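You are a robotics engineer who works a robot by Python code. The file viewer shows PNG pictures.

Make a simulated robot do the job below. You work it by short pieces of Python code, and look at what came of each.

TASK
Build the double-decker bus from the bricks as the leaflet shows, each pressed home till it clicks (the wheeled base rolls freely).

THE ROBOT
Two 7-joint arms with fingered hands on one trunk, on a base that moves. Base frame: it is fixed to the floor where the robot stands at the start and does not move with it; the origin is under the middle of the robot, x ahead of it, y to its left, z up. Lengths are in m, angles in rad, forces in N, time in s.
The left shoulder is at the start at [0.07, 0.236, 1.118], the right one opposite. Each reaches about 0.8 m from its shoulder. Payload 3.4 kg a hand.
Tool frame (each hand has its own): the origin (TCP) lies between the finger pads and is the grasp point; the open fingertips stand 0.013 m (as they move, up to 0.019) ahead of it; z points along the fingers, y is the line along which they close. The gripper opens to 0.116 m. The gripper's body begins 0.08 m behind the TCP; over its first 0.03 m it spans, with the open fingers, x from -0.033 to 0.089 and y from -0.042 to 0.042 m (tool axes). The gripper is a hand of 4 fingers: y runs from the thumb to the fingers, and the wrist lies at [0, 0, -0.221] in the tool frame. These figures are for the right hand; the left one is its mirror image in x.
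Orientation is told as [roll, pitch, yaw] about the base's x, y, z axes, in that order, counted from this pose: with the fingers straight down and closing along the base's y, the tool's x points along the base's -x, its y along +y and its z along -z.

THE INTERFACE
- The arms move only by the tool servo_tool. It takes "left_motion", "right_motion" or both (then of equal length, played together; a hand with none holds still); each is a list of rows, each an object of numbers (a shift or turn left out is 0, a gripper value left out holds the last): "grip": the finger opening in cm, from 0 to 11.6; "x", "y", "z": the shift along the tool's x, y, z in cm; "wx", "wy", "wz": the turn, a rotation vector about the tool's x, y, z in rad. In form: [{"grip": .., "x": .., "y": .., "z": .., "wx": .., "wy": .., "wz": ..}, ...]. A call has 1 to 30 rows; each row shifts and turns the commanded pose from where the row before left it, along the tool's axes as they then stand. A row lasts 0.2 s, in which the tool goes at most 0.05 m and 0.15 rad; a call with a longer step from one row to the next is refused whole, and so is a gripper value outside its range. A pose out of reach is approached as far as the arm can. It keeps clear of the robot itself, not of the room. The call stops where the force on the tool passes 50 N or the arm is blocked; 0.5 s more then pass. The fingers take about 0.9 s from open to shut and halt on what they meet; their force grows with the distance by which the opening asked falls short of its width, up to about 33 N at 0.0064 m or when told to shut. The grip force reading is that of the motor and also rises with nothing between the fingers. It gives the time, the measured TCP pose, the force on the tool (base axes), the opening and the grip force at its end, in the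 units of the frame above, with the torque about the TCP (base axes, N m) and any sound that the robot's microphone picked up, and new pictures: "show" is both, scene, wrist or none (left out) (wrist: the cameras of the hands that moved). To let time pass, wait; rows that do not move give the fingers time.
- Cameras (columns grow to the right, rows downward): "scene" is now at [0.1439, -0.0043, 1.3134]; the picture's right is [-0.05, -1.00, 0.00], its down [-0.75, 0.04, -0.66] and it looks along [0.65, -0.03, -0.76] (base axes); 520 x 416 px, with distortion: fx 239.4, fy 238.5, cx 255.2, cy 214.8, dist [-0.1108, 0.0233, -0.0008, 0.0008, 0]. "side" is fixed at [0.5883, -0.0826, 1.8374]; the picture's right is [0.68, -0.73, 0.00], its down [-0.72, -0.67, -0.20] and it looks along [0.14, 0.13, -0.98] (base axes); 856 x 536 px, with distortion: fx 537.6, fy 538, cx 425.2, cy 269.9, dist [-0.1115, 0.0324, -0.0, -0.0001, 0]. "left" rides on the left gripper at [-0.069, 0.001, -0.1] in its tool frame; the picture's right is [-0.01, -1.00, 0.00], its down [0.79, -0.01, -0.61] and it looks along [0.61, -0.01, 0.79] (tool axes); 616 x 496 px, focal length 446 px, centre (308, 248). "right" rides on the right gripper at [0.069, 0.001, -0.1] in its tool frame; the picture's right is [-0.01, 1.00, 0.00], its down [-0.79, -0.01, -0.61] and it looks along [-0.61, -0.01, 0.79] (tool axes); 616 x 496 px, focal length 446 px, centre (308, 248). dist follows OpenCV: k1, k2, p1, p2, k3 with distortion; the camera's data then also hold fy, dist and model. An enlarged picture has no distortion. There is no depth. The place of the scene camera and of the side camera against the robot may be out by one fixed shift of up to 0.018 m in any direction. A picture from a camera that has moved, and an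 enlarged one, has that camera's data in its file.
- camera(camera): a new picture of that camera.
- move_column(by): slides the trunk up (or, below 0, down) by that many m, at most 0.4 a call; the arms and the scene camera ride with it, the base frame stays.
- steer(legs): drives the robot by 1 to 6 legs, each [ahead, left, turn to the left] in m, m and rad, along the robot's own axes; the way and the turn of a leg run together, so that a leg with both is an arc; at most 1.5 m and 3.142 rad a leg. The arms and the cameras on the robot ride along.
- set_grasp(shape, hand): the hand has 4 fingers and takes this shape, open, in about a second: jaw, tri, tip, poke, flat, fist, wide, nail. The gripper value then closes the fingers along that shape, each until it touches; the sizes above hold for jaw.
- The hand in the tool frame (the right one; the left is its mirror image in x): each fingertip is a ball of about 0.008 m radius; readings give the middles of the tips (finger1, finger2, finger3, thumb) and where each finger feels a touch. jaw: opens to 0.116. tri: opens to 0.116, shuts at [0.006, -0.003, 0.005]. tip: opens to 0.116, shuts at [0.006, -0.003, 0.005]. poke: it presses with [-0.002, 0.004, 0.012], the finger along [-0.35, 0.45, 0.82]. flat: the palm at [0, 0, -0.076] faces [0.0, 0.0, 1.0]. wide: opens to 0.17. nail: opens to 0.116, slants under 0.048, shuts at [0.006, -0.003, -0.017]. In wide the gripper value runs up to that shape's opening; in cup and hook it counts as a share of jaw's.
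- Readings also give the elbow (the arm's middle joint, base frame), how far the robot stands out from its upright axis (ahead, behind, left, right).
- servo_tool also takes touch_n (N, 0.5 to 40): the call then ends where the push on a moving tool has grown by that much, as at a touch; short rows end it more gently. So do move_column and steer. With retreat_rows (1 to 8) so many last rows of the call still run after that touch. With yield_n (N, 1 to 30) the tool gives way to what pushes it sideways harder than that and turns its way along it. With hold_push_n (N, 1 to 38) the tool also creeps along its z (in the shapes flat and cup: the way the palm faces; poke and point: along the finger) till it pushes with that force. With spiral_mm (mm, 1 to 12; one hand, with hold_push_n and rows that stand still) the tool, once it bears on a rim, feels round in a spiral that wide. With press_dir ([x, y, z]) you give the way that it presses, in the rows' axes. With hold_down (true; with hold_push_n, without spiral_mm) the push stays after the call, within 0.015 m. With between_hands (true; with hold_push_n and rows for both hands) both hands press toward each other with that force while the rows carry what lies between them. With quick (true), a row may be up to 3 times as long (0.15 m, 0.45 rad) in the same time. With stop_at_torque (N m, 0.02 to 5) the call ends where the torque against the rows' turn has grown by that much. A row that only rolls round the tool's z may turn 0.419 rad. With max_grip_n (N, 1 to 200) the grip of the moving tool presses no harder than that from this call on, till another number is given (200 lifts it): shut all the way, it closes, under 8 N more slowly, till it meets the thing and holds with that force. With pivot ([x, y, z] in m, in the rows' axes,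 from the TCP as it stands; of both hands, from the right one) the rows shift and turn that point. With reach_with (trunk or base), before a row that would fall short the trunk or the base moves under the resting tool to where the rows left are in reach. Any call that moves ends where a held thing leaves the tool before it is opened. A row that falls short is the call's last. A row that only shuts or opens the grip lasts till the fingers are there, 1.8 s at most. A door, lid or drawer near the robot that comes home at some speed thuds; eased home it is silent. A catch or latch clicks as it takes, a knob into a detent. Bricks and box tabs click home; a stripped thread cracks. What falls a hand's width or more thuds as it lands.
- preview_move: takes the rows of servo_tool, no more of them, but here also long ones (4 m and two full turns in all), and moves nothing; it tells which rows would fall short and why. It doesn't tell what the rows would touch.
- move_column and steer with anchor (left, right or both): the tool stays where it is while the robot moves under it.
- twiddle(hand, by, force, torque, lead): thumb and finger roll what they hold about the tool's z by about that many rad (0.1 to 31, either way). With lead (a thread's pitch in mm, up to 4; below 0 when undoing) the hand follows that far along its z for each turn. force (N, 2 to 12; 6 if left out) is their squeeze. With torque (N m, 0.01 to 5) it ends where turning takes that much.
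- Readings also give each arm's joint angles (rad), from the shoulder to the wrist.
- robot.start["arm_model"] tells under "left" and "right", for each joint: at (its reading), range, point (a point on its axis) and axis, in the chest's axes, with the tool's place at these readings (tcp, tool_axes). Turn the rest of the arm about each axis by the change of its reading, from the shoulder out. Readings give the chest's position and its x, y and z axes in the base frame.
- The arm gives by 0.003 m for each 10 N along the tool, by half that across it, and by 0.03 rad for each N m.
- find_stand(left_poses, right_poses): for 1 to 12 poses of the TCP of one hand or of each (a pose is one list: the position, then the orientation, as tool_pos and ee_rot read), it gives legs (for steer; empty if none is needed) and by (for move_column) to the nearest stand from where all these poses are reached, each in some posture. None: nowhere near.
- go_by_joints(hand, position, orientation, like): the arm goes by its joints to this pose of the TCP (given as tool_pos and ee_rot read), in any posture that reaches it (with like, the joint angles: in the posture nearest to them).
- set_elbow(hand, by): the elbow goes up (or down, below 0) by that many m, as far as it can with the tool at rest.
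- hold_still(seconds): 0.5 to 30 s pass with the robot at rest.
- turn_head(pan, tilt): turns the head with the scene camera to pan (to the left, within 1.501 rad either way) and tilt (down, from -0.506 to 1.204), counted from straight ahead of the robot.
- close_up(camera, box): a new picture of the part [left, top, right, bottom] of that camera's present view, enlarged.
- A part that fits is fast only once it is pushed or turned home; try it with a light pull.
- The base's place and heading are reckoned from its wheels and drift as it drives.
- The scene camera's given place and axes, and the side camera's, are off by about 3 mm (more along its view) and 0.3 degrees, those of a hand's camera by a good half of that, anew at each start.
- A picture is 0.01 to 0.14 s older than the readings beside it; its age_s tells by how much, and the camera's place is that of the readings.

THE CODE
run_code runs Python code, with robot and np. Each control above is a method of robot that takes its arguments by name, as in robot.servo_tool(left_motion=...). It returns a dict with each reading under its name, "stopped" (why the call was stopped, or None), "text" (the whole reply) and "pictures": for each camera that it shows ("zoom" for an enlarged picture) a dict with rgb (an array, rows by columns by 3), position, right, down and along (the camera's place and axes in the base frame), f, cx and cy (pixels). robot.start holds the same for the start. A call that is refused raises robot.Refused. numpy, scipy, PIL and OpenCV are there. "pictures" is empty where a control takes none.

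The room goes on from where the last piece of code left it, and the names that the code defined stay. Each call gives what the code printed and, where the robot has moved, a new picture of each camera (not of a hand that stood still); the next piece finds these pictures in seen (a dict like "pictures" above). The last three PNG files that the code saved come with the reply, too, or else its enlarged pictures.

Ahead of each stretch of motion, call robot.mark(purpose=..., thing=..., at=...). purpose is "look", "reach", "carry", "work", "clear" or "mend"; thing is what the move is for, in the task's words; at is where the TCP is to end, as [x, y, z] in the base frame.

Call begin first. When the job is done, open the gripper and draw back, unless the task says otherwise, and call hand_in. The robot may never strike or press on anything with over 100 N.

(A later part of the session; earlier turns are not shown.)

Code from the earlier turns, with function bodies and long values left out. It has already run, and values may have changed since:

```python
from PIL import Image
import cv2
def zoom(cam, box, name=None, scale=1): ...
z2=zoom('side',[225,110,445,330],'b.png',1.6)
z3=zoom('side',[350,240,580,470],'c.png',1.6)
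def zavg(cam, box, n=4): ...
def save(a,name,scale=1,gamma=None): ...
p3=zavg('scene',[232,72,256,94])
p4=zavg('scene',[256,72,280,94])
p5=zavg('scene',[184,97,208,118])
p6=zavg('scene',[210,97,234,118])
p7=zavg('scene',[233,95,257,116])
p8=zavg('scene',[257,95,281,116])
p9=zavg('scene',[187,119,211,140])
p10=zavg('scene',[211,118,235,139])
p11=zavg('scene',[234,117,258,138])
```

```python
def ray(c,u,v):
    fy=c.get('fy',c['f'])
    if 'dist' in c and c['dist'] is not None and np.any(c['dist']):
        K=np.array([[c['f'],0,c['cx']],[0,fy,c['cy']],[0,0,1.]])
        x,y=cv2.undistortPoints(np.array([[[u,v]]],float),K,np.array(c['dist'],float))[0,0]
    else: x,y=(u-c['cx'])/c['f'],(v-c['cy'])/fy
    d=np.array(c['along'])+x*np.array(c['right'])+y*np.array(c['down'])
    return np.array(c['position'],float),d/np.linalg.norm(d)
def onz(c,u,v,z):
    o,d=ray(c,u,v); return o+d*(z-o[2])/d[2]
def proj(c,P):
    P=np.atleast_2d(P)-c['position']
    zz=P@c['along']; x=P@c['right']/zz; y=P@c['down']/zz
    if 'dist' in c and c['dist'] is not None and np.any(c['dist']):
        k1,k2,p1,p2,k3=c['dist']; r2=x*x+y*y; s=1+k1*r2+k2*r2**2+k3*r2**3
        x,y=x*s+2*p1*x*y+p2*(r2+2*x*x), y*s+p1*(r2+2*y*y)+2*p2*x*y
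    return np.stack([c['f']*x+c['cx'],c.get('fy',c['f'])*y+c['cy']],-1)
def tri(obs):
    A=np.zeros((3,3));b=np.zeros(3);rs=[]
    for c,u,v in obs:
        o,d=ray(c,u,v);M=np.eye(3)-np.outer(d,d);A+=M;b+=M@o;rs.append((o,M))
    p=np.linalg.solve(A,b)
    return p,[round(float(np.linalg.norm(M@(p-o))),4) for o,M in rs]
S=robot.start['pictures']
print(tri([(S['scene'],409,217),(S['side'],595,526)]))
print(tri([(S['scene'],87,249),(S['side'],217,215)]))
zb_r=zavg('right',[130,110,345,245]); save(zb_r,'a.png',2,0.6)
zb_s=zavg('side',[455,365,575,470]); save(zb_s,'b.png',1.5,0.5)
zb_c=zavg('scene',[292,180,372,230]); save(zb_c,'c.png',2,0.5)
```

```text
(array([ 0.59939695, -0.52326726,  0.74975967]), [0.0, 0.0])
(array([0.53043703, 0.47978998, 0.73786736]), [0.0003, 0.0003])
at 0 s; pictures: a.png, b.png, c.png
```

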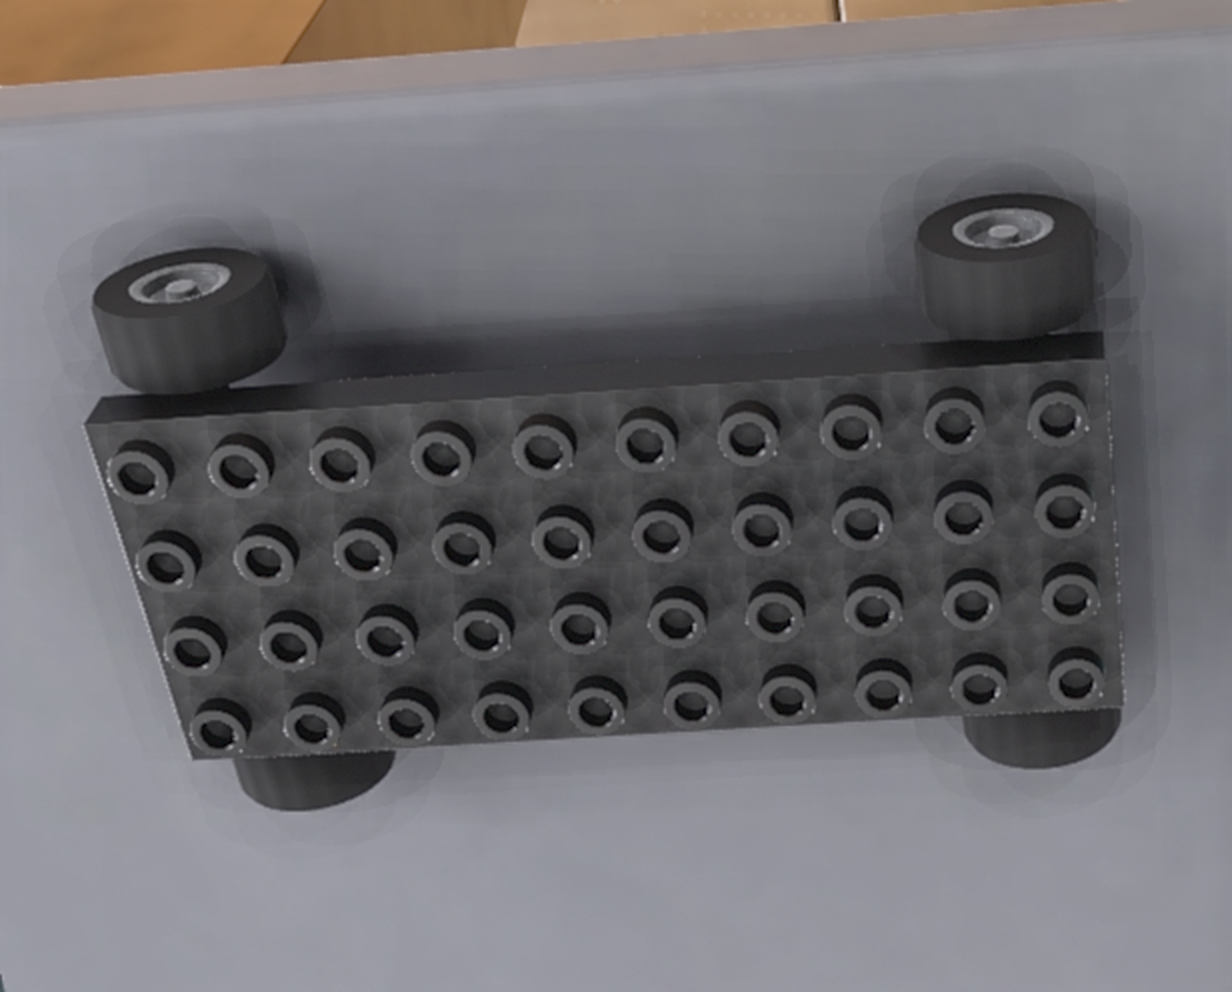

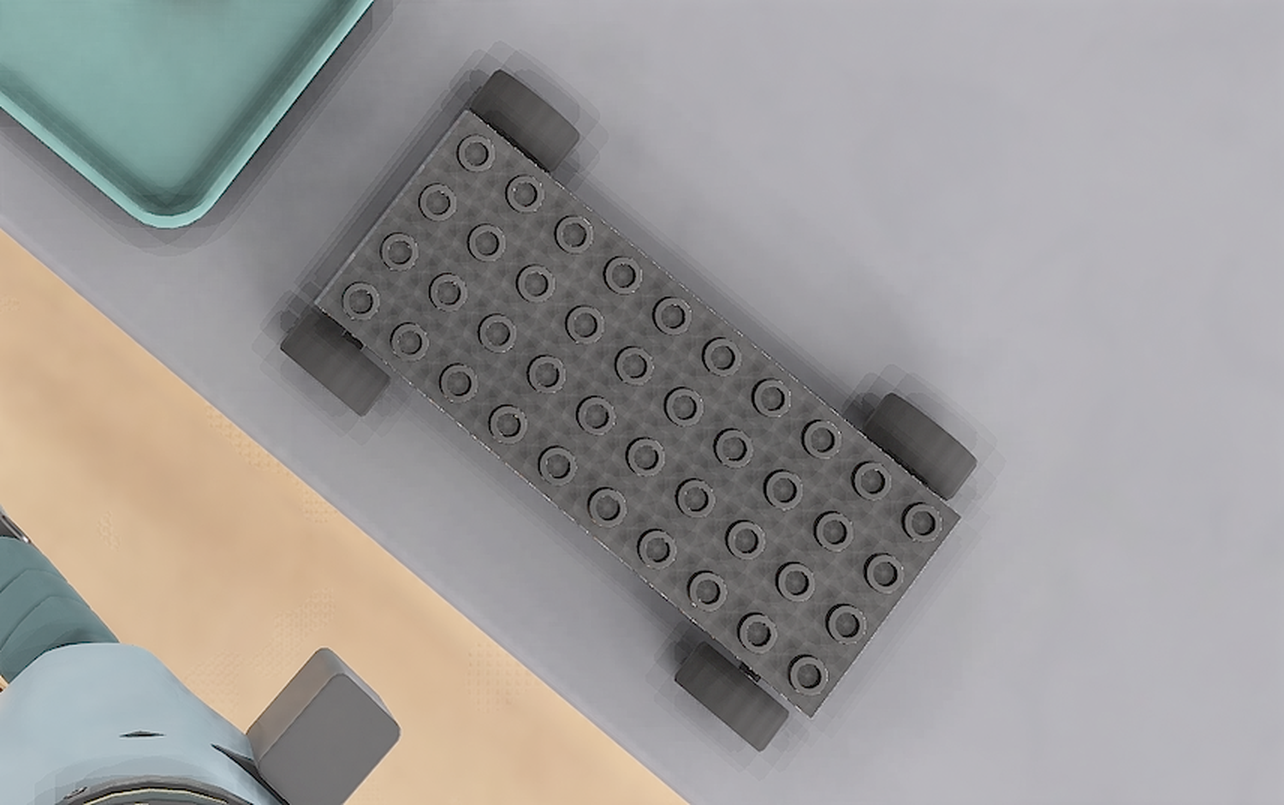

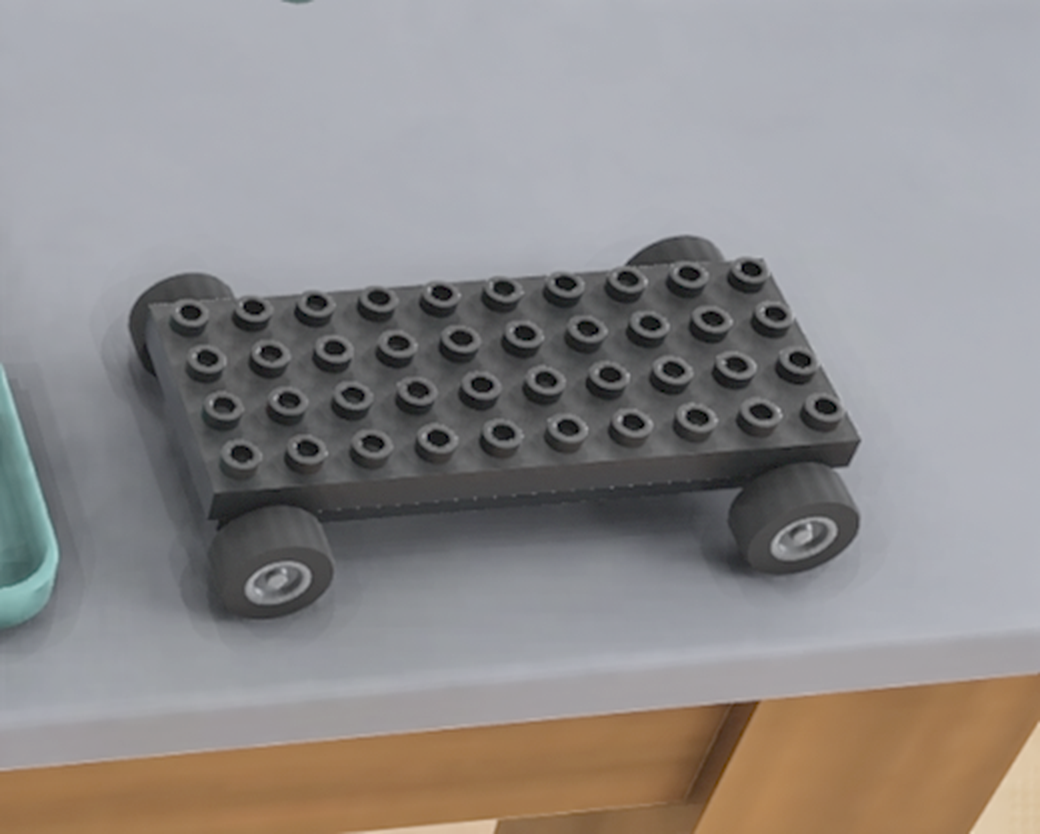

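```python
def sc(p,s): return ((p[0]+.5)/s-.5,(p[1]+.5)/s-.5)
R_=[(1057,420),(138,474),(218,732),(1076,681)]
D_=[(360,301),(807,676),(922,522),(475,153)]
C_=[(241,455),(822,408),(748,270),(189,314)]
for nm,sel in [('all',[0,1,2]),('r+side',[0,1]),('r+scene',[0,2]),('side+scene',[1,2])]:
    P=[]
    for a,b,c in zip(R_,D_,C_):
        o=[(zb_r,*sc(a,2)),(zb_s,*sc(b,1.5)),(zb_c,*sc(c,2))]
        p,e=tri([o[i] for i in sel]);P.append(p);print(nm,p.round(4),e)
    print(np.linalg.norm(P[0]-P[1])/9,np.linalg.norm(P[1]-P[2])/3)
from scipy.optimize import least_squares
def fitgrid(c,pts,idx,pitch=0.016,z=None):
    def model(x):
        cx,cy,th=x[:3]; zz=x[3] if z is None else z
        I=np.array(idx,float)*pitch
        return np.stack([cx+I[:,0]*np.cos(th)-I[:,1]*np.sin(th),cy+I[:,0]*np.sin(th)+I[:,1]*np.cos(th),np.full(len(I),zz)],1)
    r=least_squares(lambda x:(proj(c,model(x))-np.array(pts)).ravel(),[0.65,-0.2,-1.5,0.78])
    return r.x, np.abs(r.fun).max()
idx=[(-4.5,-1.5),(4.5,-1.5),(4.5,1.5),(-4.5,1.5)]
for c,pts,s in [(zb_r,R_,2),(zb_s,D_,1.5),(zb_c,C_,2)]:
    print(fitgrid(c,[sc(p,s) for p in pts],idx))
```

```text
all [ 0.6198 -0.1941  0.793 ] [0.0062, 0.003, 0.0036]
all [ 0.6275 -0.3365  0.7942] [0.0057, 0.0024, 0.0038]
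all [ 0.6751 -0.3334  0.7948] [0.0055, 0.0019, 0.0041]
all [ 0.6671 -0.1909  0.7935] [0.0058, 0.0024, 0.0038]
0.015848537116280658 0.015899261423748545
r+side [ 0.617  -0.1935  0.8106] [0.0022, 0.0022]
r+side [ 0.6245 -0.3319  0.8119] [0.0002, 0.0002]
r+side [ 0.672  -0.3299  0.8094] [0.0, 0.0]
r+side [ 0.6642 -0.1907  0.8076] [0.002, 0.002]
0.01539961220380964 0.015849856290242496
r+scene [ 0.6329 -0.1971  0.776 ] [0.0027, 0.0027]
r+scene [ 0.6472 -0.3497  0.7678] [0.0009, 0.0009]
r+scene [ 0.7001 -0.3479  0.7654] [0.0014, 0.0014]
r+scene [ 0.682  -0.1938  0.7763] [0.0028, 0.0028]
0.0170518024593072 0.017651790020392886
side+scene [ 0.617  -0.1934  0.7907] [0.0, 0.0]
side+scene [ 0.6255 -0.3366  0.7909] [0.0007, 0.0007]
side+scene [ 0.6737 -0.3339  0.7905] [0.0006, 0.0006]
side+scene [ 0.665  -0.1904  0.7903] [0.0002, 0.0002]
0.015935690762977208 0.01611571697750007
(array([ 0.65444334, -0.26581698, -1.51225523,  0.79299666]), np.float64(0.6864775511816674))
(array([ 0.64520058, -0.26372505, -1.5125556 ,  0.79180837]), np.float64(0.3554186719560448))
(array([ 0.64816244, -0.26463621, -1.50824306,  0.78771132]), np.float64(0.39499607776605217))
at 0 s; pictures: none, as the robot has not moved
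```

```python
am=robot.start['arm_model']
for h in am:
    print(h)
    v=am[h]
    if isinstance(v,dict):
        for k,w in v.items():
            if isinstance(w,list) and len(w) and isinstance(w[0],dict):
                for j in w: print('  ',j)
            else: print('  ',k,w)
    else: print(v)
for nm,uv in dict(f1=(265,412),f2=(357,480),f3=(355,515),f4=(177,500),f5=(240,420)).items():
    print(nm,onz(S['side'],*uv,0.2).round(3))
t1=zavg('scene',[95,160,195,240]); save(t1,'a.png',2,0.7)
t2=zavg('scene',[180,155,290,235]); save(t2,'b.png',2,0.7)
t3=zavg('right',[390,140,560,320]); save(t3,'c.png',2,0.7)
```

```text
left
   at [1.52053, 0.70913, -1.09101, 1.82928, -1.49156, 2.01097, -0.44227]
   range [[-1.15192, 2.96706], [-0.40143, 2.56563], [-2.56563, 2.56563], [0.03491, 2.51327], [-2.86234, 2.86234], [-2.00713, 2.00713], [-3.00197, 3.00197]]
   point [[0.0665, 0.1693, 0.0003], [0.0665, 0.2362, 0.0003], [0.1287, 0.2896, -0.0026], [0.291, 0.395, 0.003], [0.3538, 0.3287, 0.0468], [0.4333, 0.16, 0.1353], [0.4336, 0.16, 0.0803]]
   axis [[0.0, -1.0, 0.0001], [0.0471, 0.0001, 0.9989], [-0.7581, -0.6512, 0.0358], [0.2585, -0.3504, -0.9002], [-0.3851, 0.8173, -0.4287], [0.9036, 0.4283, 0.0048], [-0.0056, 0.0005, 1.0]]
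   slides [False, False, False, False, False, False, False]
   tcp [0.4345, 0.1599, -0.0862]
   tool_axes [[-1.0, -0.0002, -0.0056], [-0.0002, 1.0, -0.0005], [0.0056, -0.0005, -1.0]]
right
   at [1.62857, 0.6463, -1.16553, 1.45334, -1.57708, 2.01184, 2.38552]
   range [[-1.15192, 2.96706], [-0.40143, 2.56563], [-2.56563, 2.56563], [0.03491, 2.51327], [-2.86234, 2.86234], [-2.00713, 2.00713], [-3.00197, 3.00197]]
   point [[0.0665, -0.1691, 0.0003], [0.0665, -0.236, 0.0003], [0.1319, -0.2854, 0.0043], [0.2996, -0.3797, 0.0259], [0.3805, -0.3354, 0.0676], [0.5081, -0.1996, 0.1563], [0.5084, -0.1996, 0.1013]]
   axis [[0.0, -1.0, 0.0001], [0.0608, -0.0001, -0.9981], [0.7968, -0.6023, 0.0486], [-0.293, -0.3147, 0.9028], [0.6181, 0.658, 0.43], [-0.7275, 0.6861, -0.004], [0.0053, -0.0002, -1.0]]
   slides [False, False, False, False, False, False, False]
   tcp [0.5093, -0.1997, -0.0651]
   tool_axes [[-1.0, 0.0, -0.0053], [0.0, 1.0, -0.0002], [0.0053, -0.0002, -1.0]]
f1 [0.182 0.196 0.2  ]
f2 [ 0.231 -0.141  0.2  ]
f3 [ 0.155 -0.206  0.2  ]
f4 [-0.187  0.206  0.2  ]
f5 [0.112 0.234 0.2  ]
at 0 s; pictures: a.png, b.png, c.png
```

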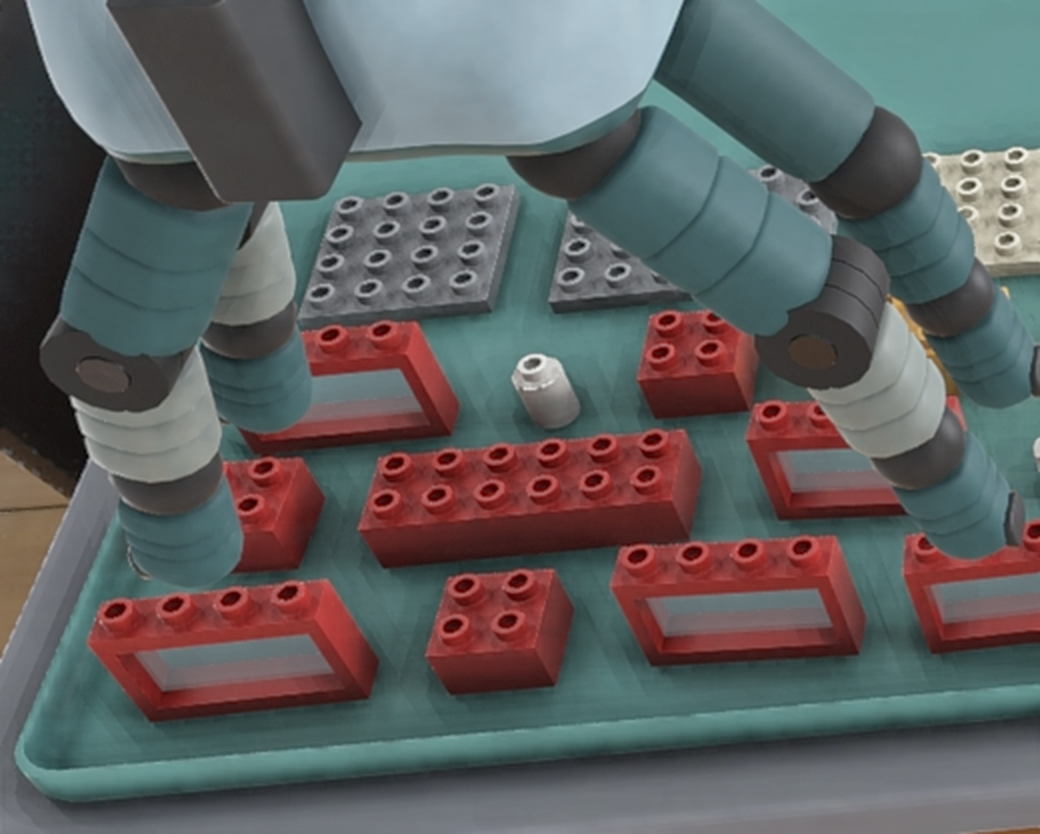

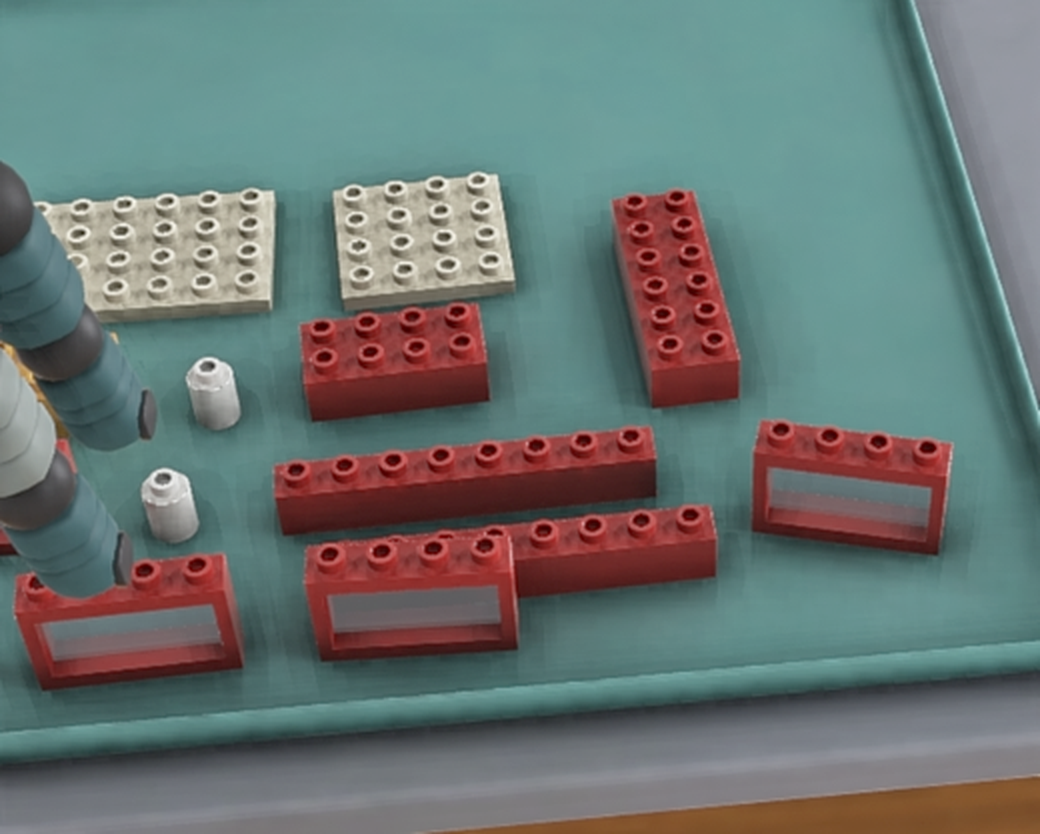

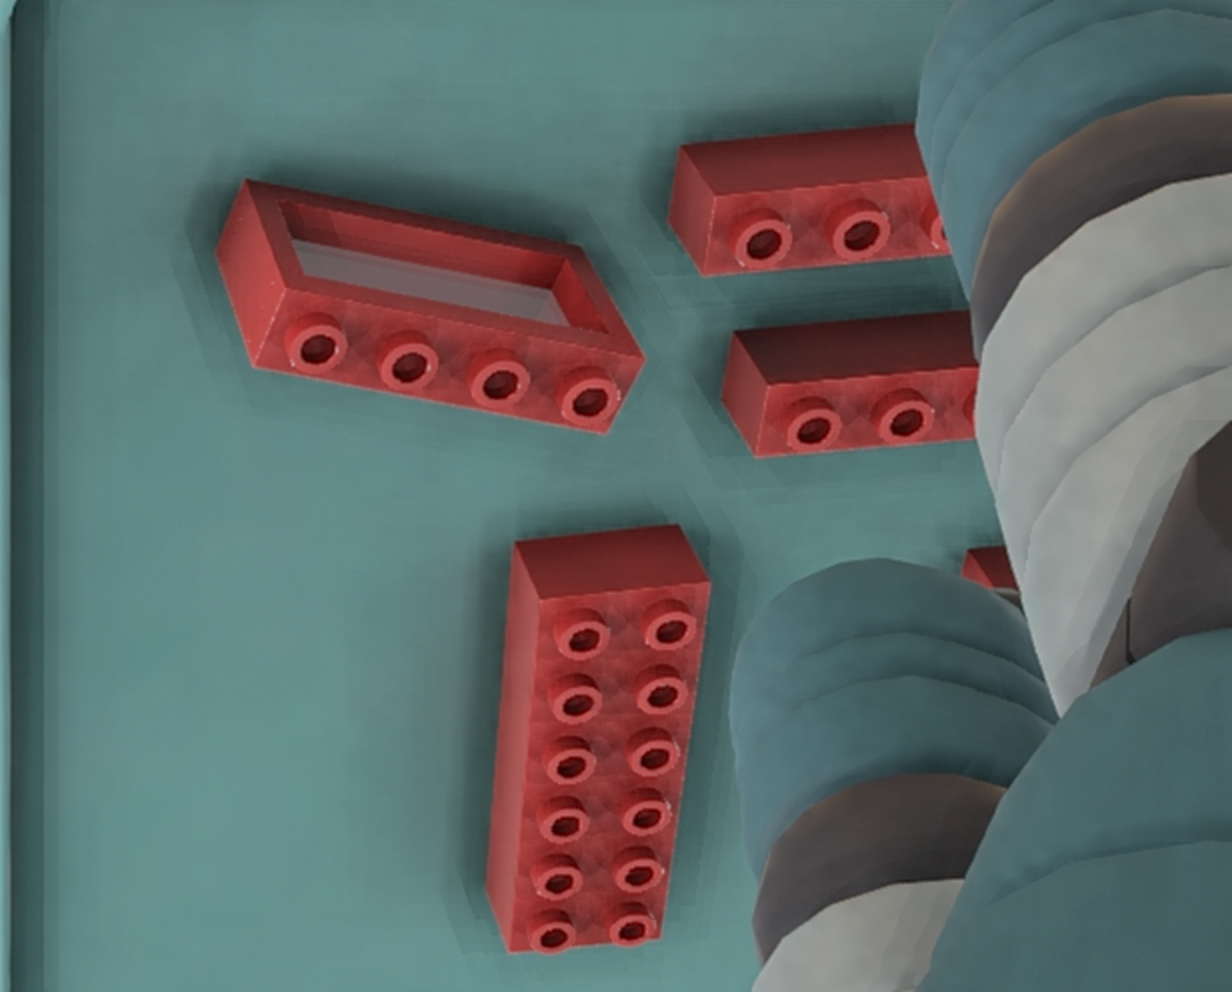

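```python
from scipy.spatial.transform import Rotation as Rot
from scipy.ndimage import map_coordinates, gaussian_filter
PIT=0.016; DIM=dict(sh=0.0045,ro=0.0047,ri=0.0027,gap=0.0001)
def Rz(a): return Rot.from_euler('z',a).as_matrix()
def studs_xy(nx,ny): return np.array([((i-(nx-1)/2)*PIT,(j-(ny-1)/2)*PIT) for i in range(nx) for j in range(ny)])
def part_edges(nx,ny,h,camL,rnd=False,body=True,D=None,studs=None,bottom=True,ns=16):
    """points, tangents, kind in part frame (origin: middle of top face); camL camera in part frame"""
    D=D or DIM; P=[];T=[];K=[]
    a=np.arange(ns)*2*np.pi/ns; c,s=np.cos(a),np.sin(a)
    sx=studs_xy(nx,ny) if studs is None else np.array(studs)
    for x,y in sx:
        for k,r in ((0,D['ri']),(1,D['ro'])):
            P.append(np.stack([x+r*c,y+r*s,np.full(ns,D['sh'])],1));T.append(np.stack([-s,c,0*s],1));K.append(np.full(ns,k))
    def line(p,q,k):
        p=np.array(p,float);q=np.array(q,float);L=np.linalg.norm(q-p);n=max(3,int(L/0.0015))
        t=(np.arange(n)+.5)/n; t=t*(1-0.002/L)+0.001/L
        P.append(p+np.outer(t,q-p));T.append(np.tile((q-p)/L,(n,1)));K.append(np.full(n,k))
    if body and not rnd:
        X=nx*PIT/2-D['gap'];Y=ny*PIT/2-D['gap']
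        cs=[(-X,-Y),(X,-Y),(X,Y),(-X,Y)]; vis=[camL[1]<-Y,camL[0]>X,camL[1]>Y,camL[0]<-X]
        for i in range(4):
            p,q=cs[i],cs[(i+1)%4]
            line((*p,0),(*q,0),2)
            if vis[i] and bottom: line((*p,-h),(*q,-h),3)
            if vis[i] or vis[i-1]: line((*p,0),(*p,-h),4)
    if body and rnd:
        r=D.get('rr',0.0078); a=np.arange(48)*2*np.pi/48; c,s=np.cos(a),np.sin(a)
        P.append(np.stack([r*c,r*s,0*c],1));T.append(np.stack([-s,c,0*s],1));K.append(np.full(48,2))
        m=(camL[0]*c+camL[1]*s)>r
        if bottom and m.any():
            P.append(np.stack([r*c,r*s,0*c-h],1)[m]);T.append(np.stack([-s,c,0*s],1)[m]);K.append(np.full(m.sum(),3))
        d=np.hypot(camL[0],camL[1])
        if d>r*1.2:
            a0=np.arctan2(camL[1],camL[0]);da=np.arccos(r/d)
            for aa in (a0-da,a0+da): line((r*np.cos(aa),r*np.sin(aa),0),(r*np.cos(aa),r*np.sin(aa),-h),4)
    P=np.vstack(P);T=np.vstack(T);K=np.concatenate(K)
    # top-face edges hidden by studs
    keep=np.ones(len(P),bool); m=np.where(K==2)[0]
    if len(m):
        d=camL-P[m]; d=d/d[:,2:3]
        for f in (0.3,0.65,1.0):
            q=P[m,:2]+d[:,:2]*D['sh']*f
            keep[m]&=np.min(np.linalg.norm(q[:,None]-studs_xy(nx,ny)[None],axis=2),1)>D['ro']+0.0004
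    return P[keep],T[keep],K[keep]
def prep(c,sig=1.0):
    key='_g%.1f'%sig
    if key not in c:
        g=(c['rgb'].astype(np.float32)/255)**0.6
        c[key]=np.stack([gaussian_filter(g[...,k],sig) for k in range(3)],0)
    return c[key]
def edge_search(c,uv,n,rng,sig=1.0,thr=0.004):
    g=prep(c,sig); st=0.5; s=np.arange(-rng-1,rng+1.01,st)
    U=uv[:,0:1]+n[:,0:1]*s; V=uv[:,1:2]+n[:,1:2]*s
    I=np.stack([map_coordinates(g[k],[V,U],order=1,mode='nearest') for k in range(3)],-1)
    G=np.linalg.norm(I[:,2:]-I[:,:-2],axis=-1)/(2*st); ss=s[1:-1]
    pk=(G[:,1:-1]>=G[:,:-2])&(G[:,1:-1]>G[:,2:])
    sc_=np.where(pk,G[:,1:-1]*np.exp(-0.5*(ss[1:-1]/(rng*0.7))**2),0)
    k=sc_.argmax(1)+1; i=np.arange(len(uv))
    a,b,cc=G[i,k-1],G[i,k],G[i,k+1]
    off=ss[k]+st*0.5*(a-cc)/np.minimum(a-2*b+cc,-1e-9)
    H,W=g.shape[1:]
    ok=(sc_.max(1)>0)&(b>thr)&(uv[:,0]>2)&(uv[:,0]<W-3)&(uv[:,1]>2)&(uv[:,1]<H-3)
    if 'mask' in c:
        ok&=~c['mask'][np.clip(uv[:,1].round().astype(int),0,H-1),np.clip(uv[:,0].round().astype(int),0,W-1)]
    return np.where(ok,off,0),ok,b
def poseM(x):
    # x,y,z,yaw,tilt about base x, tilt about base y
    R=Rz(x[3])
    if len(x)>4: R=Rot.from_rotvec([x[4],x[5],0]).as_matrix()@R
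    return R,np.array(x[:3],float)
def fit_part(cams,shape,x0,free=(0,1,3),rngs=(2.0,1.2,0.7,0.5,0.4),kinds=(0,1,2,3,4),occl=None,verbose=False,**kw):
    """shape=(nx,ny,h[,round]); rngs in mm"""
    nx,ny,h=shape[:3]; rnd=len(shape)>3 and shape[3]
    x=np.zeros(6);x[:len(x0)]=x0; free=list(free)
    for rg in rngs:
        obs=[]
        for c in cams:
            R,t=poseM(x); camL=R.T@(c['position']-t)
            P,T,K=part_edges(nx,ny,h,camL,rnd,**kw); m=np.isin(K,kinds)
            if occl is not None: m&=~occl(P@R.T+t,c['position'])
            P,T,K=P[m],T[m],K[m]
            W=P@R.T+t; uv=proj(c,W); d=proj(c,W+(T@R.T)*1e-4)-uv; d/=np.linalg.norm(d,axis=1,keepdims=True)+1e-12
            n=np.stack([-d[:,1],d[:,0]],1); ppm=c['f']/np.linalg.norm(camL)/1000
            off,ok,b=edge_search(c,uv,n,max(rg*ppm,1.5),sig=1.0)
            obs.append((c,P[ok],n[ok],uv[ok]+n[ok]*off[ok,None],ppm,np.sqrt(np.clip(b[ok]/0.03,0.1,1)),K[ok],len(P)))
        def res(v):
            y=x.copy();y[free]=v;R,t=poseM(y)
            return np.concatenate([((proj(c,P@R.T+t)-q)*n).sum(1)/ppm*w for c,P,n,q,ppm,w,K,_ in obs])
        r=least_squares(res,x[free],loss='cauchy',f_scale=max(rg*0.25,0.08),x_scale=[0.001 if f<3 else 0.03 for f in free])
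        x[free]=r.x
    e=np.abs(r.fun)
    return x,dict(n=len(e),inl=round(float((e<0.2).sum()/sum(o[-1] for o in obs)),2),med=round(float(np.median(e)),3))
def draw_part(c,shape,x,img=None,s=2,col=(0,255,0),**kw):
    nx,ny,h=shape[:3]; rnd=len(shape)>3 and shape[3]
    if img is None: img=cv2.resize((255*(c['rgb']/255.)**0.7).astype(np.uint8),None,fx=s,fy=s,interpolation=cv2.INTER_CUBIC)
    R,t=poseM(x);P,T,K=part_edges(nx,ny,h,R.T@(c['position']-t),rnd,**kw)
    for u,v in (proj(c,P@R.T+t)+.5)*s-.5:
        if abs(u)<1e4 and abs(v)<1e4: cv2.circle(img,(int(round(u*4)),int(round(v*4))),4,col,-1,cv2.LINE_AA,2)
    return img
xb,q=fit_part([zb_r],(10,4,0.0064),[0.6544,-0.2658,0.793-0.0045,-1.512],free=(0,1,2,3),rngs=(1,0.7,0.5,0.4));print(xb,q)
save(draw_part(zb_r,(10,4,0.0064),xb),'a.png')
xs,q=fit_part([zb_s],(10,4,0.0064),[0.6452,-0.2637,0.7918-0.0045,-1.512],free=(0,1,2,3),rngs=(1,0.7,0.5,0.4));print(xs,q)
xc,q=fit_part([zb_c],(10,4,0.0064),[0.6482,-0.2646,0.7877-0.0045,-1.508],free=(0,1,2,3),rngs=(1,0.7,0.5,0.4));print(xc,q)
save(draw_part(zb_c,(10,4,0.0064),xc),'b.png')
```

```text
[ 0.65457511 -0.26592558  0.78891206 -1.5102178   0.          0.        ] {'n': 1567, 'inl': 0.67, 'med': 0.132}
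[ 0.6456312  -0.2642509   0.78581816 -1.51297872  0.          0.        ] {'n': 1715, 'inl': 0.5, 'med': 0.199}
[ 0.64704836 -0.26441191  0.78497279 -1.50946685  0.          0.        ] {'n': 1529, 'inl': 0.69, 'med': 0.118}
at 0 s; pictures: a.png, b.png
```

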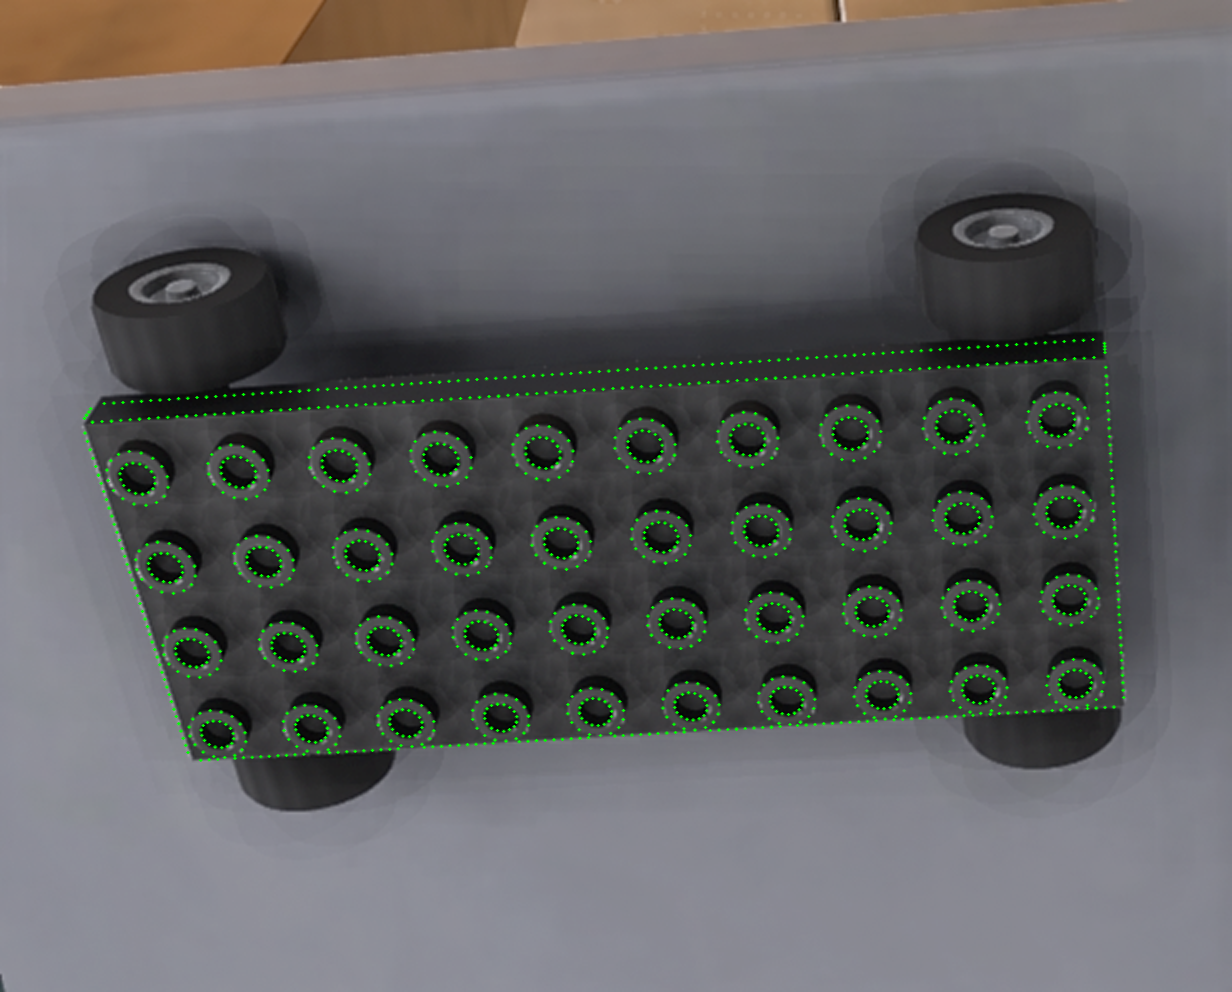

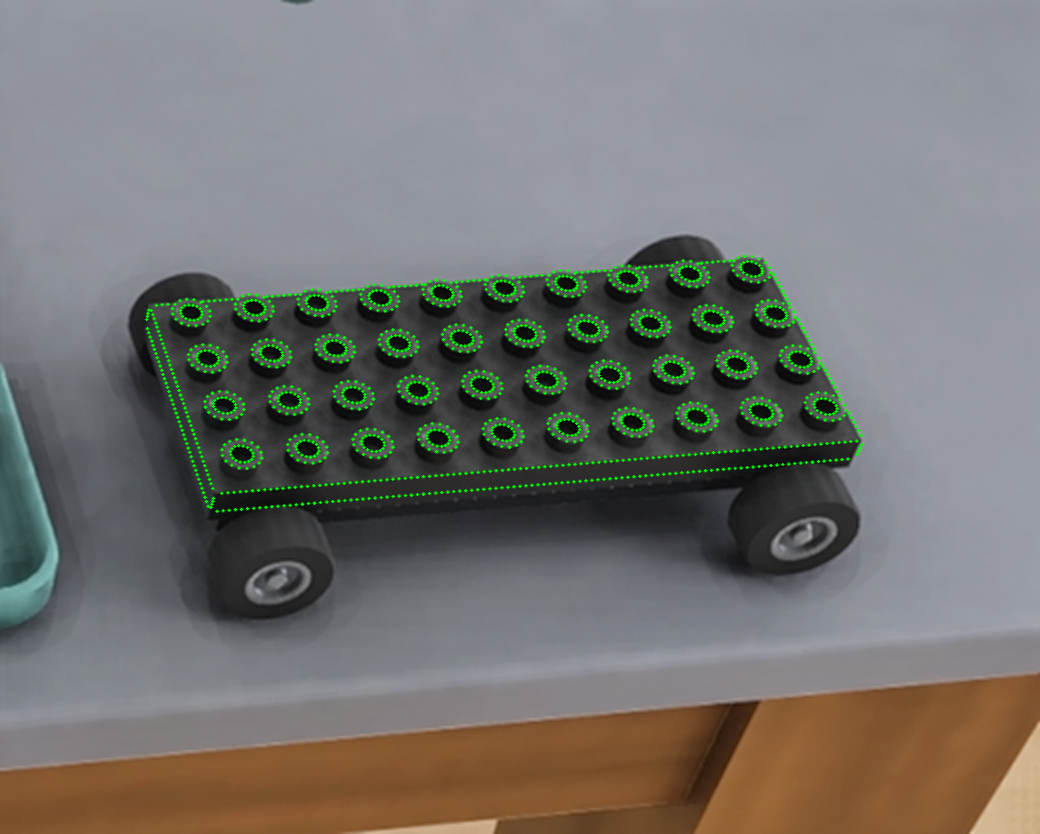

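```python
def fit_dims(c,shape,x,names=('sh','ro','ri','gap','h'),its=4):
    nx,ny,h=shape[:3]; D=dict(DIM); D['h']=h; x=np.array(x)
    for it in range(its):
        R,t=poseM(x); camL=R.T@(c['position']-t)
        P,T,K=part_edges(nx,ny,D['h'],camL,D=D)
        W=P@R.T+t; uv=proj(c,W); d=proj(c,W+(T@R.T)*1e-4)-uv; d/=np.linalg.norm(d,axis=1,keepdims=True)
        n=np.stack([-d[:,1],d[:,0]],1); ppm=c['f']/np.linalg.norm(camL)/1000
        off,ok,b=edge_search(c,uv,n,max((0.9 if it<2 else 0.5)*ppm,1.5)); q=uv+n*off[:,None]
        J={k:np.zeros_like(P) for k in names}
        rad=np.stack([T[:,1],-T[:,0],0*T[:,0]],1)
        J['sh'][K<2,2]=1; J['ri'][K==0]=rad[K==0]; J['ro'][K==1]=rad[K==1]
        m=(K==2)|(K==3); J['gap'][m]=-rad[m]; J['gap'][K==4,:2]=-np.sign(P[K==4,:2]); J['h'][K==3,2]=-1
        def res(v):
            R,t=poseM(v[:4]); PP=P+sum(J[k]*v[4+i] for i,k in enumerate(names))
            return (((proj(c,PP@R.T+t)-q)*n).sum(1)/ppm*np.sqrt(np.clip(b/0.03,.1,1)))[ok]
        r=least_squares(res,np.r_[x[:4],np.zeros(len(names))],loss='cauchy',f_scale=0.12,x_scale=0.001)
        x=r.x[:4]
        for i,k in enumerate(names): D[k]+=r.x[4+i]
    return x.round(4),{k:round(v*1000,2) for k,v in D.items()},np.median(np.abs(r.fun))
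print(fit_dims(zb_r,(10,4,0.008),xb)); print(fit_dims(zb_c,(10,4,0.008),xc)); print(fit_dims(zb_s,(10,4,0.008),xs))
# 2x6 in right camera
pts=[(670,628),(581,637),(552,936),(632,930)]
g,e=fitgrid(t3,[sc(p,2) for p in pts],[(-.5,-2.5),(.5,-2.5),(.5,2.5),(-.5,2.5)]);print(g,e)
print(fit_dims(t3,(2,6,0.0192),[g[0],g[1],g[3]-0.004,g[2]]))
pts=[(588,399),(497,382),(406,365),(316,346)]
g,e=fitgrid(t3,[sc(p,2) for p in pts],[(-1.5,0),(-.5,0),(.5,0),(1.5,0)]);print(g,e)
print(fit_dims(t3,(4,1,0.0384),[g[0],g[1],g[3]-0.004,g[2]]))
```

```text
(array([ 0.6543, -0.2658,  0.7895, -1.5099]), {'sh': np.float64(4.32), 'ro': np.float64(4.66), 'ri': np.float64(2.86), 'gap': np.float64(0.33), 'h': np.float64(9.78)}, np.float64(0.07505642243013992))
(array([ 0.6468, -0.2642,  0.7853, -1.5097]), {'sh': np.float64(4.5), 'ro': np.float64(4.78), 'ri': np.float64(2.67), 'gap': np.float64(0.21), 'h': np.float64(9.67)}, np.float64(0.11034663711700801))
(array([ 0.6453, -0.2641,  0.7867, -1.5128]), {'sh': np.float64(5.07), 'ro': np.float64(4.56), 'ri': np.float64(3.06), 'gap': np.float64(0.26), 'h': np.float64(10.82)}, np.float64(0.09446613092712339))
[ 0.77267916 -0.02265659 -1.439523    0.78867379] 0.5157332669149923
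(array([ 0.7753, -0.0212,  0.7828, -1.4436]), {'sh': np.float64(3.62), 'ro': np.float64(4.72), 'ri': np.float64(2.75), 'gap': np.float64(0.29), 'h': np.float64(19.76)}, np.float64(0.07131686086203695))
[ 0.66492693 -0.07640918 -1.79526025  0.80538657] 0.4321805966338843
(array([ 0.6651, -0.0761,  0.8016, -1.7948]), {'sh': np.float64(4.35), 'ro': np.float64(4.66), 'ri': np.float64(2.82), 'gap': np.float64(0.29), 'h': np.float64(38.02)}, np.float64(0.05258666825995041))
at 0 s; pictures: none, as the robot has not moved
```

```python
DIM.update(sh=0.0044,ro=0.0047,ri=0.0028,gap=0.00025)
ZT=0.7635
SH=np.array([0.009,-0.0017,0.0028])
def shifted(c,d):
    c=dict(c); c['position']=np.array(c['position'])+d; return c
z2s,z3s=shifted(z2,SH),shifted(z3,SH)
B=0.0192
# name: shape (long axis first), picture, two end studs (pixel, index)
raw={
'g44':((4,4,0.0064),z2s,[(587,164),(656,213)],[(-1.5,-1.5),(1.5,-1.5)]),
'g46':((6,4,0.0064),z2s,[(703,258),(818,342)],[(-2.5,-1.5),(2.5,-1.5)]),
't46':((6,4,0.0064),z2s,[(872,387),(986,478)],[(-2.5,-1.5),(2.5,-1.5)]),
't44':((4,4,0.0064),z2s,[(1043,529),(1116,581)],[(-1.5,-1.5),(1.5,-1.5)]),
'wA':((4,1,2*B),z2s,[(498,220),(567,273)],[(-1.5,0),(1.5,0)]),
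'wB':((4,1,2*B),z2s,[(354,377),(423,431)],[(-1.5,0),(1.5,0)]),
'wC':((4,1,2*B),z2s,[(687,496),(754,557)],[(-1.5,0),(1.5,0)]),
'wD':((4,1,2*B),z2s,[(568,542),(635,602)],[(-1.5,0),(1.5,0)]),
'wE':((4,1,2*B),z2s,[(686,650),(759,706)],[(-1.5,0),(1.5,0)]),
'wF':((4,1,2*B),z3s,[(325,235),(394,296)],[(-1.5,0),(1.5,0)]),
'wG':((4,1,2*B),z3s,[(586,354),(638,431)],[(-1.5,0),(1.5,0)]),
'sA':((2,2,B),z2s,[(436,304),(458,322)],[(-.5,-.5),(.5,-.5)]),
'sB':((2,2,B),z2s,[(487,488),(511,507)],[(-.5,-.5),(.5,-.5)]),
'sC':((2,2,B),z2s,[(688,378),(712,396)],[(-.5,-.5),(.5,-.5)]),
'r26A':((6,2,B),z2s,[(512,373),(625,462)],[(-2.5,-.5),(2.5,-.5)]),
'r26B':((6,2,B),z3s,[(643,243),(727,126)],[(-2.5,-.5),(2.5,-.5)]),
'y24':((4,2,B),z2s,[(770,440),(840,495)],[(-1.5,-.5),(1.5,-.5)]),
'r24':((4,2,B),z3s,[(456,78),(527,129)],[(-1.5,-.5),(1.5,-.5)]),
'l8A':((8,1,B),z3s,[(379,144),(542,269)],[(-3.5,0),(3.5,0)]),
'l8B':((8,1,B),z3s,[(355,216),(520,343)],[(-3.5,0),(3.5,0)]),
'cA':((1,1,B,True),z2s,[(632,332)],[(0,0)]),
'cB':((1,1,B,True),z2s,[(897,546)],[(0,0)]),
'cC':((1,1,B,True),z2s,[(813,606)],[(0,0)]),
}
parts={}
imgs={id(z2s):None,id(z3s):None}
for n,(shp,c,pts,ix) in raw.items():
    zt=ZT+shp[2]
    W=np.array([onz(c,*sc(p,1.6),zt+DIM['sh']) for p in pts])
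    th=np.arctan2(*(W[1]-W[0])[[1,0]]) if len(W)>1 else 0
    ctr=(W[:,:2]-(np.array(ix)*PIT)@Rz(th)[:2,:2].T).mean(0)
    x,q=fit_part([c],shp,[*ctr,zt,th],free=(0,1,3) if len(W)>1 else (0,1),rngs=(1.5,1,0.7))
    parts[n]=dict(shape=shp,x=x)
    print(n,x[:3].round(4),round(np.degrees(x[3]),1),q)
    imgs[id(c)]=draw_part(c,shp,x,imgs[id(c)],s=2)
save(imgs[id(z2s)],'a.png')
CH=np.array([0.0075,-0.0016,0.0042])
t2s=shifted(t2,CH);im=None
for n,p in parts.items(): im=draw_part(t2s,p['shape'],p['x'],im)
save(im,'b.png')
print(fit_dims(t2s,(4,4,0.0064),parts['t44']['x']))
```

```text
g44 [0.8004 0.3988 0.7699] -84.1 {'n': 731, 'inl': 0.49, 'med': 0.19}
g46 [0.8065 0.2976 0.7699] -84.2 {'n': 1070, 'inl': 0.49, 'med': 0.195}
t46 [0.8149 0.177  0.7699] -87.0 {'n': 1063, 'inl': 0.54, 'med': 0.169}
t44 [0.82   0.0725 0.7699] -83.4 {'n': 760, 'inl': 0.55, 'med': 0.159}
wA [0.7156 0.3936 0.8019] -84.9 {'n': 345, 'inl': 0.44, 'med': 0.227}
wB [0.6033 0.387  0.8019] -84.7 {'n': 353, 'inl': 0.45, 'med': 0.24}
wC [0.6744 0.2124 0.8019] -89.8 {'n': 349, 'inl': 0.48, 'med': 0.202}
wD [0.6154 0.2403 0.8019] -88.7 {'n': 355, 'inl': 0.5, 'med': 0.19}
wE [0.6184 0.1555 0.8019] -84.5 {'n': 356, 'inl': 0.49, 'med': 0.207}
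wF [0.6238 0.0672 0.8019] -88.4 {'n': 357, 'inl': 0.48, 'med': 0.208}
wG [ 0.6658 -0.076   0.8019] -103.0 {'n': 312, 'inl': 0.53, 'med': 0.177}
sA [0.6679 0.4096 0.7827] -88.2 {'n': 286, 'inl': 0.47, 'med': 0.218}
sB [0.6153 0.3159 0.7827] -86.3 {'n': 286, 'inl': 0.59, 'med': 0.149}
sC [0.7322 0.2803 0.7827] -85.7 {'n': 257, 'inl': 0.49, 'med': 0.177}
r26A [0.6714 0.3202 0.7827] -85.3 {'n': 660, 'inl': 0.48, 'med': 0.202}
r26B [ 0.7762 -0.0215  0.7827] 7.2 {'n': 647, 'inl': 0.46, 'med': 0.218}
y24 [0.7375 0.2083 0.7827] -86.3 {'n': 461, 'inl': 0.52, 'med': 0.168}
r24 [0.7454 0.0794 0.7827] -83.0 {'n': 426, 'inl': 0.44, 'med': 0.207}
l8A [0.6851 0.0523 0.7827] -84.6 {'n': 560, 'inl': 0.4, 'med': 0.306}
l8B [0.6473 0.0339 0.7827] -84.7 {'n': 573, 'inl': 0.49, 'med': 0.206}
cA [0.7203 0.3288 0.7827] 0.0 {'n': 124, 'inl': 0.48, 'med': 0.188}
cB [0.7314 0.1421 0.7827] 0.0 {'n': 120, 'inl': 0.52, 'med': 0.178}
cC [0.6776 0.1516 0.7827] 0.0 {'n': 117, 'inl': 0.45, 'med': 0.206}
(array([ 0.8224,  0.0743,  0.7671, -1.4523]), {'sh': np.float64(5.78), 'ro': np.float64(3.89), 'ri': np.float64(3.89), 'gap': np.float64(-0.24), 'h': np.float64(5.88)}, np.float64(0.14539660278956076))
at 0 s; pictures: a.png, b.png
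```

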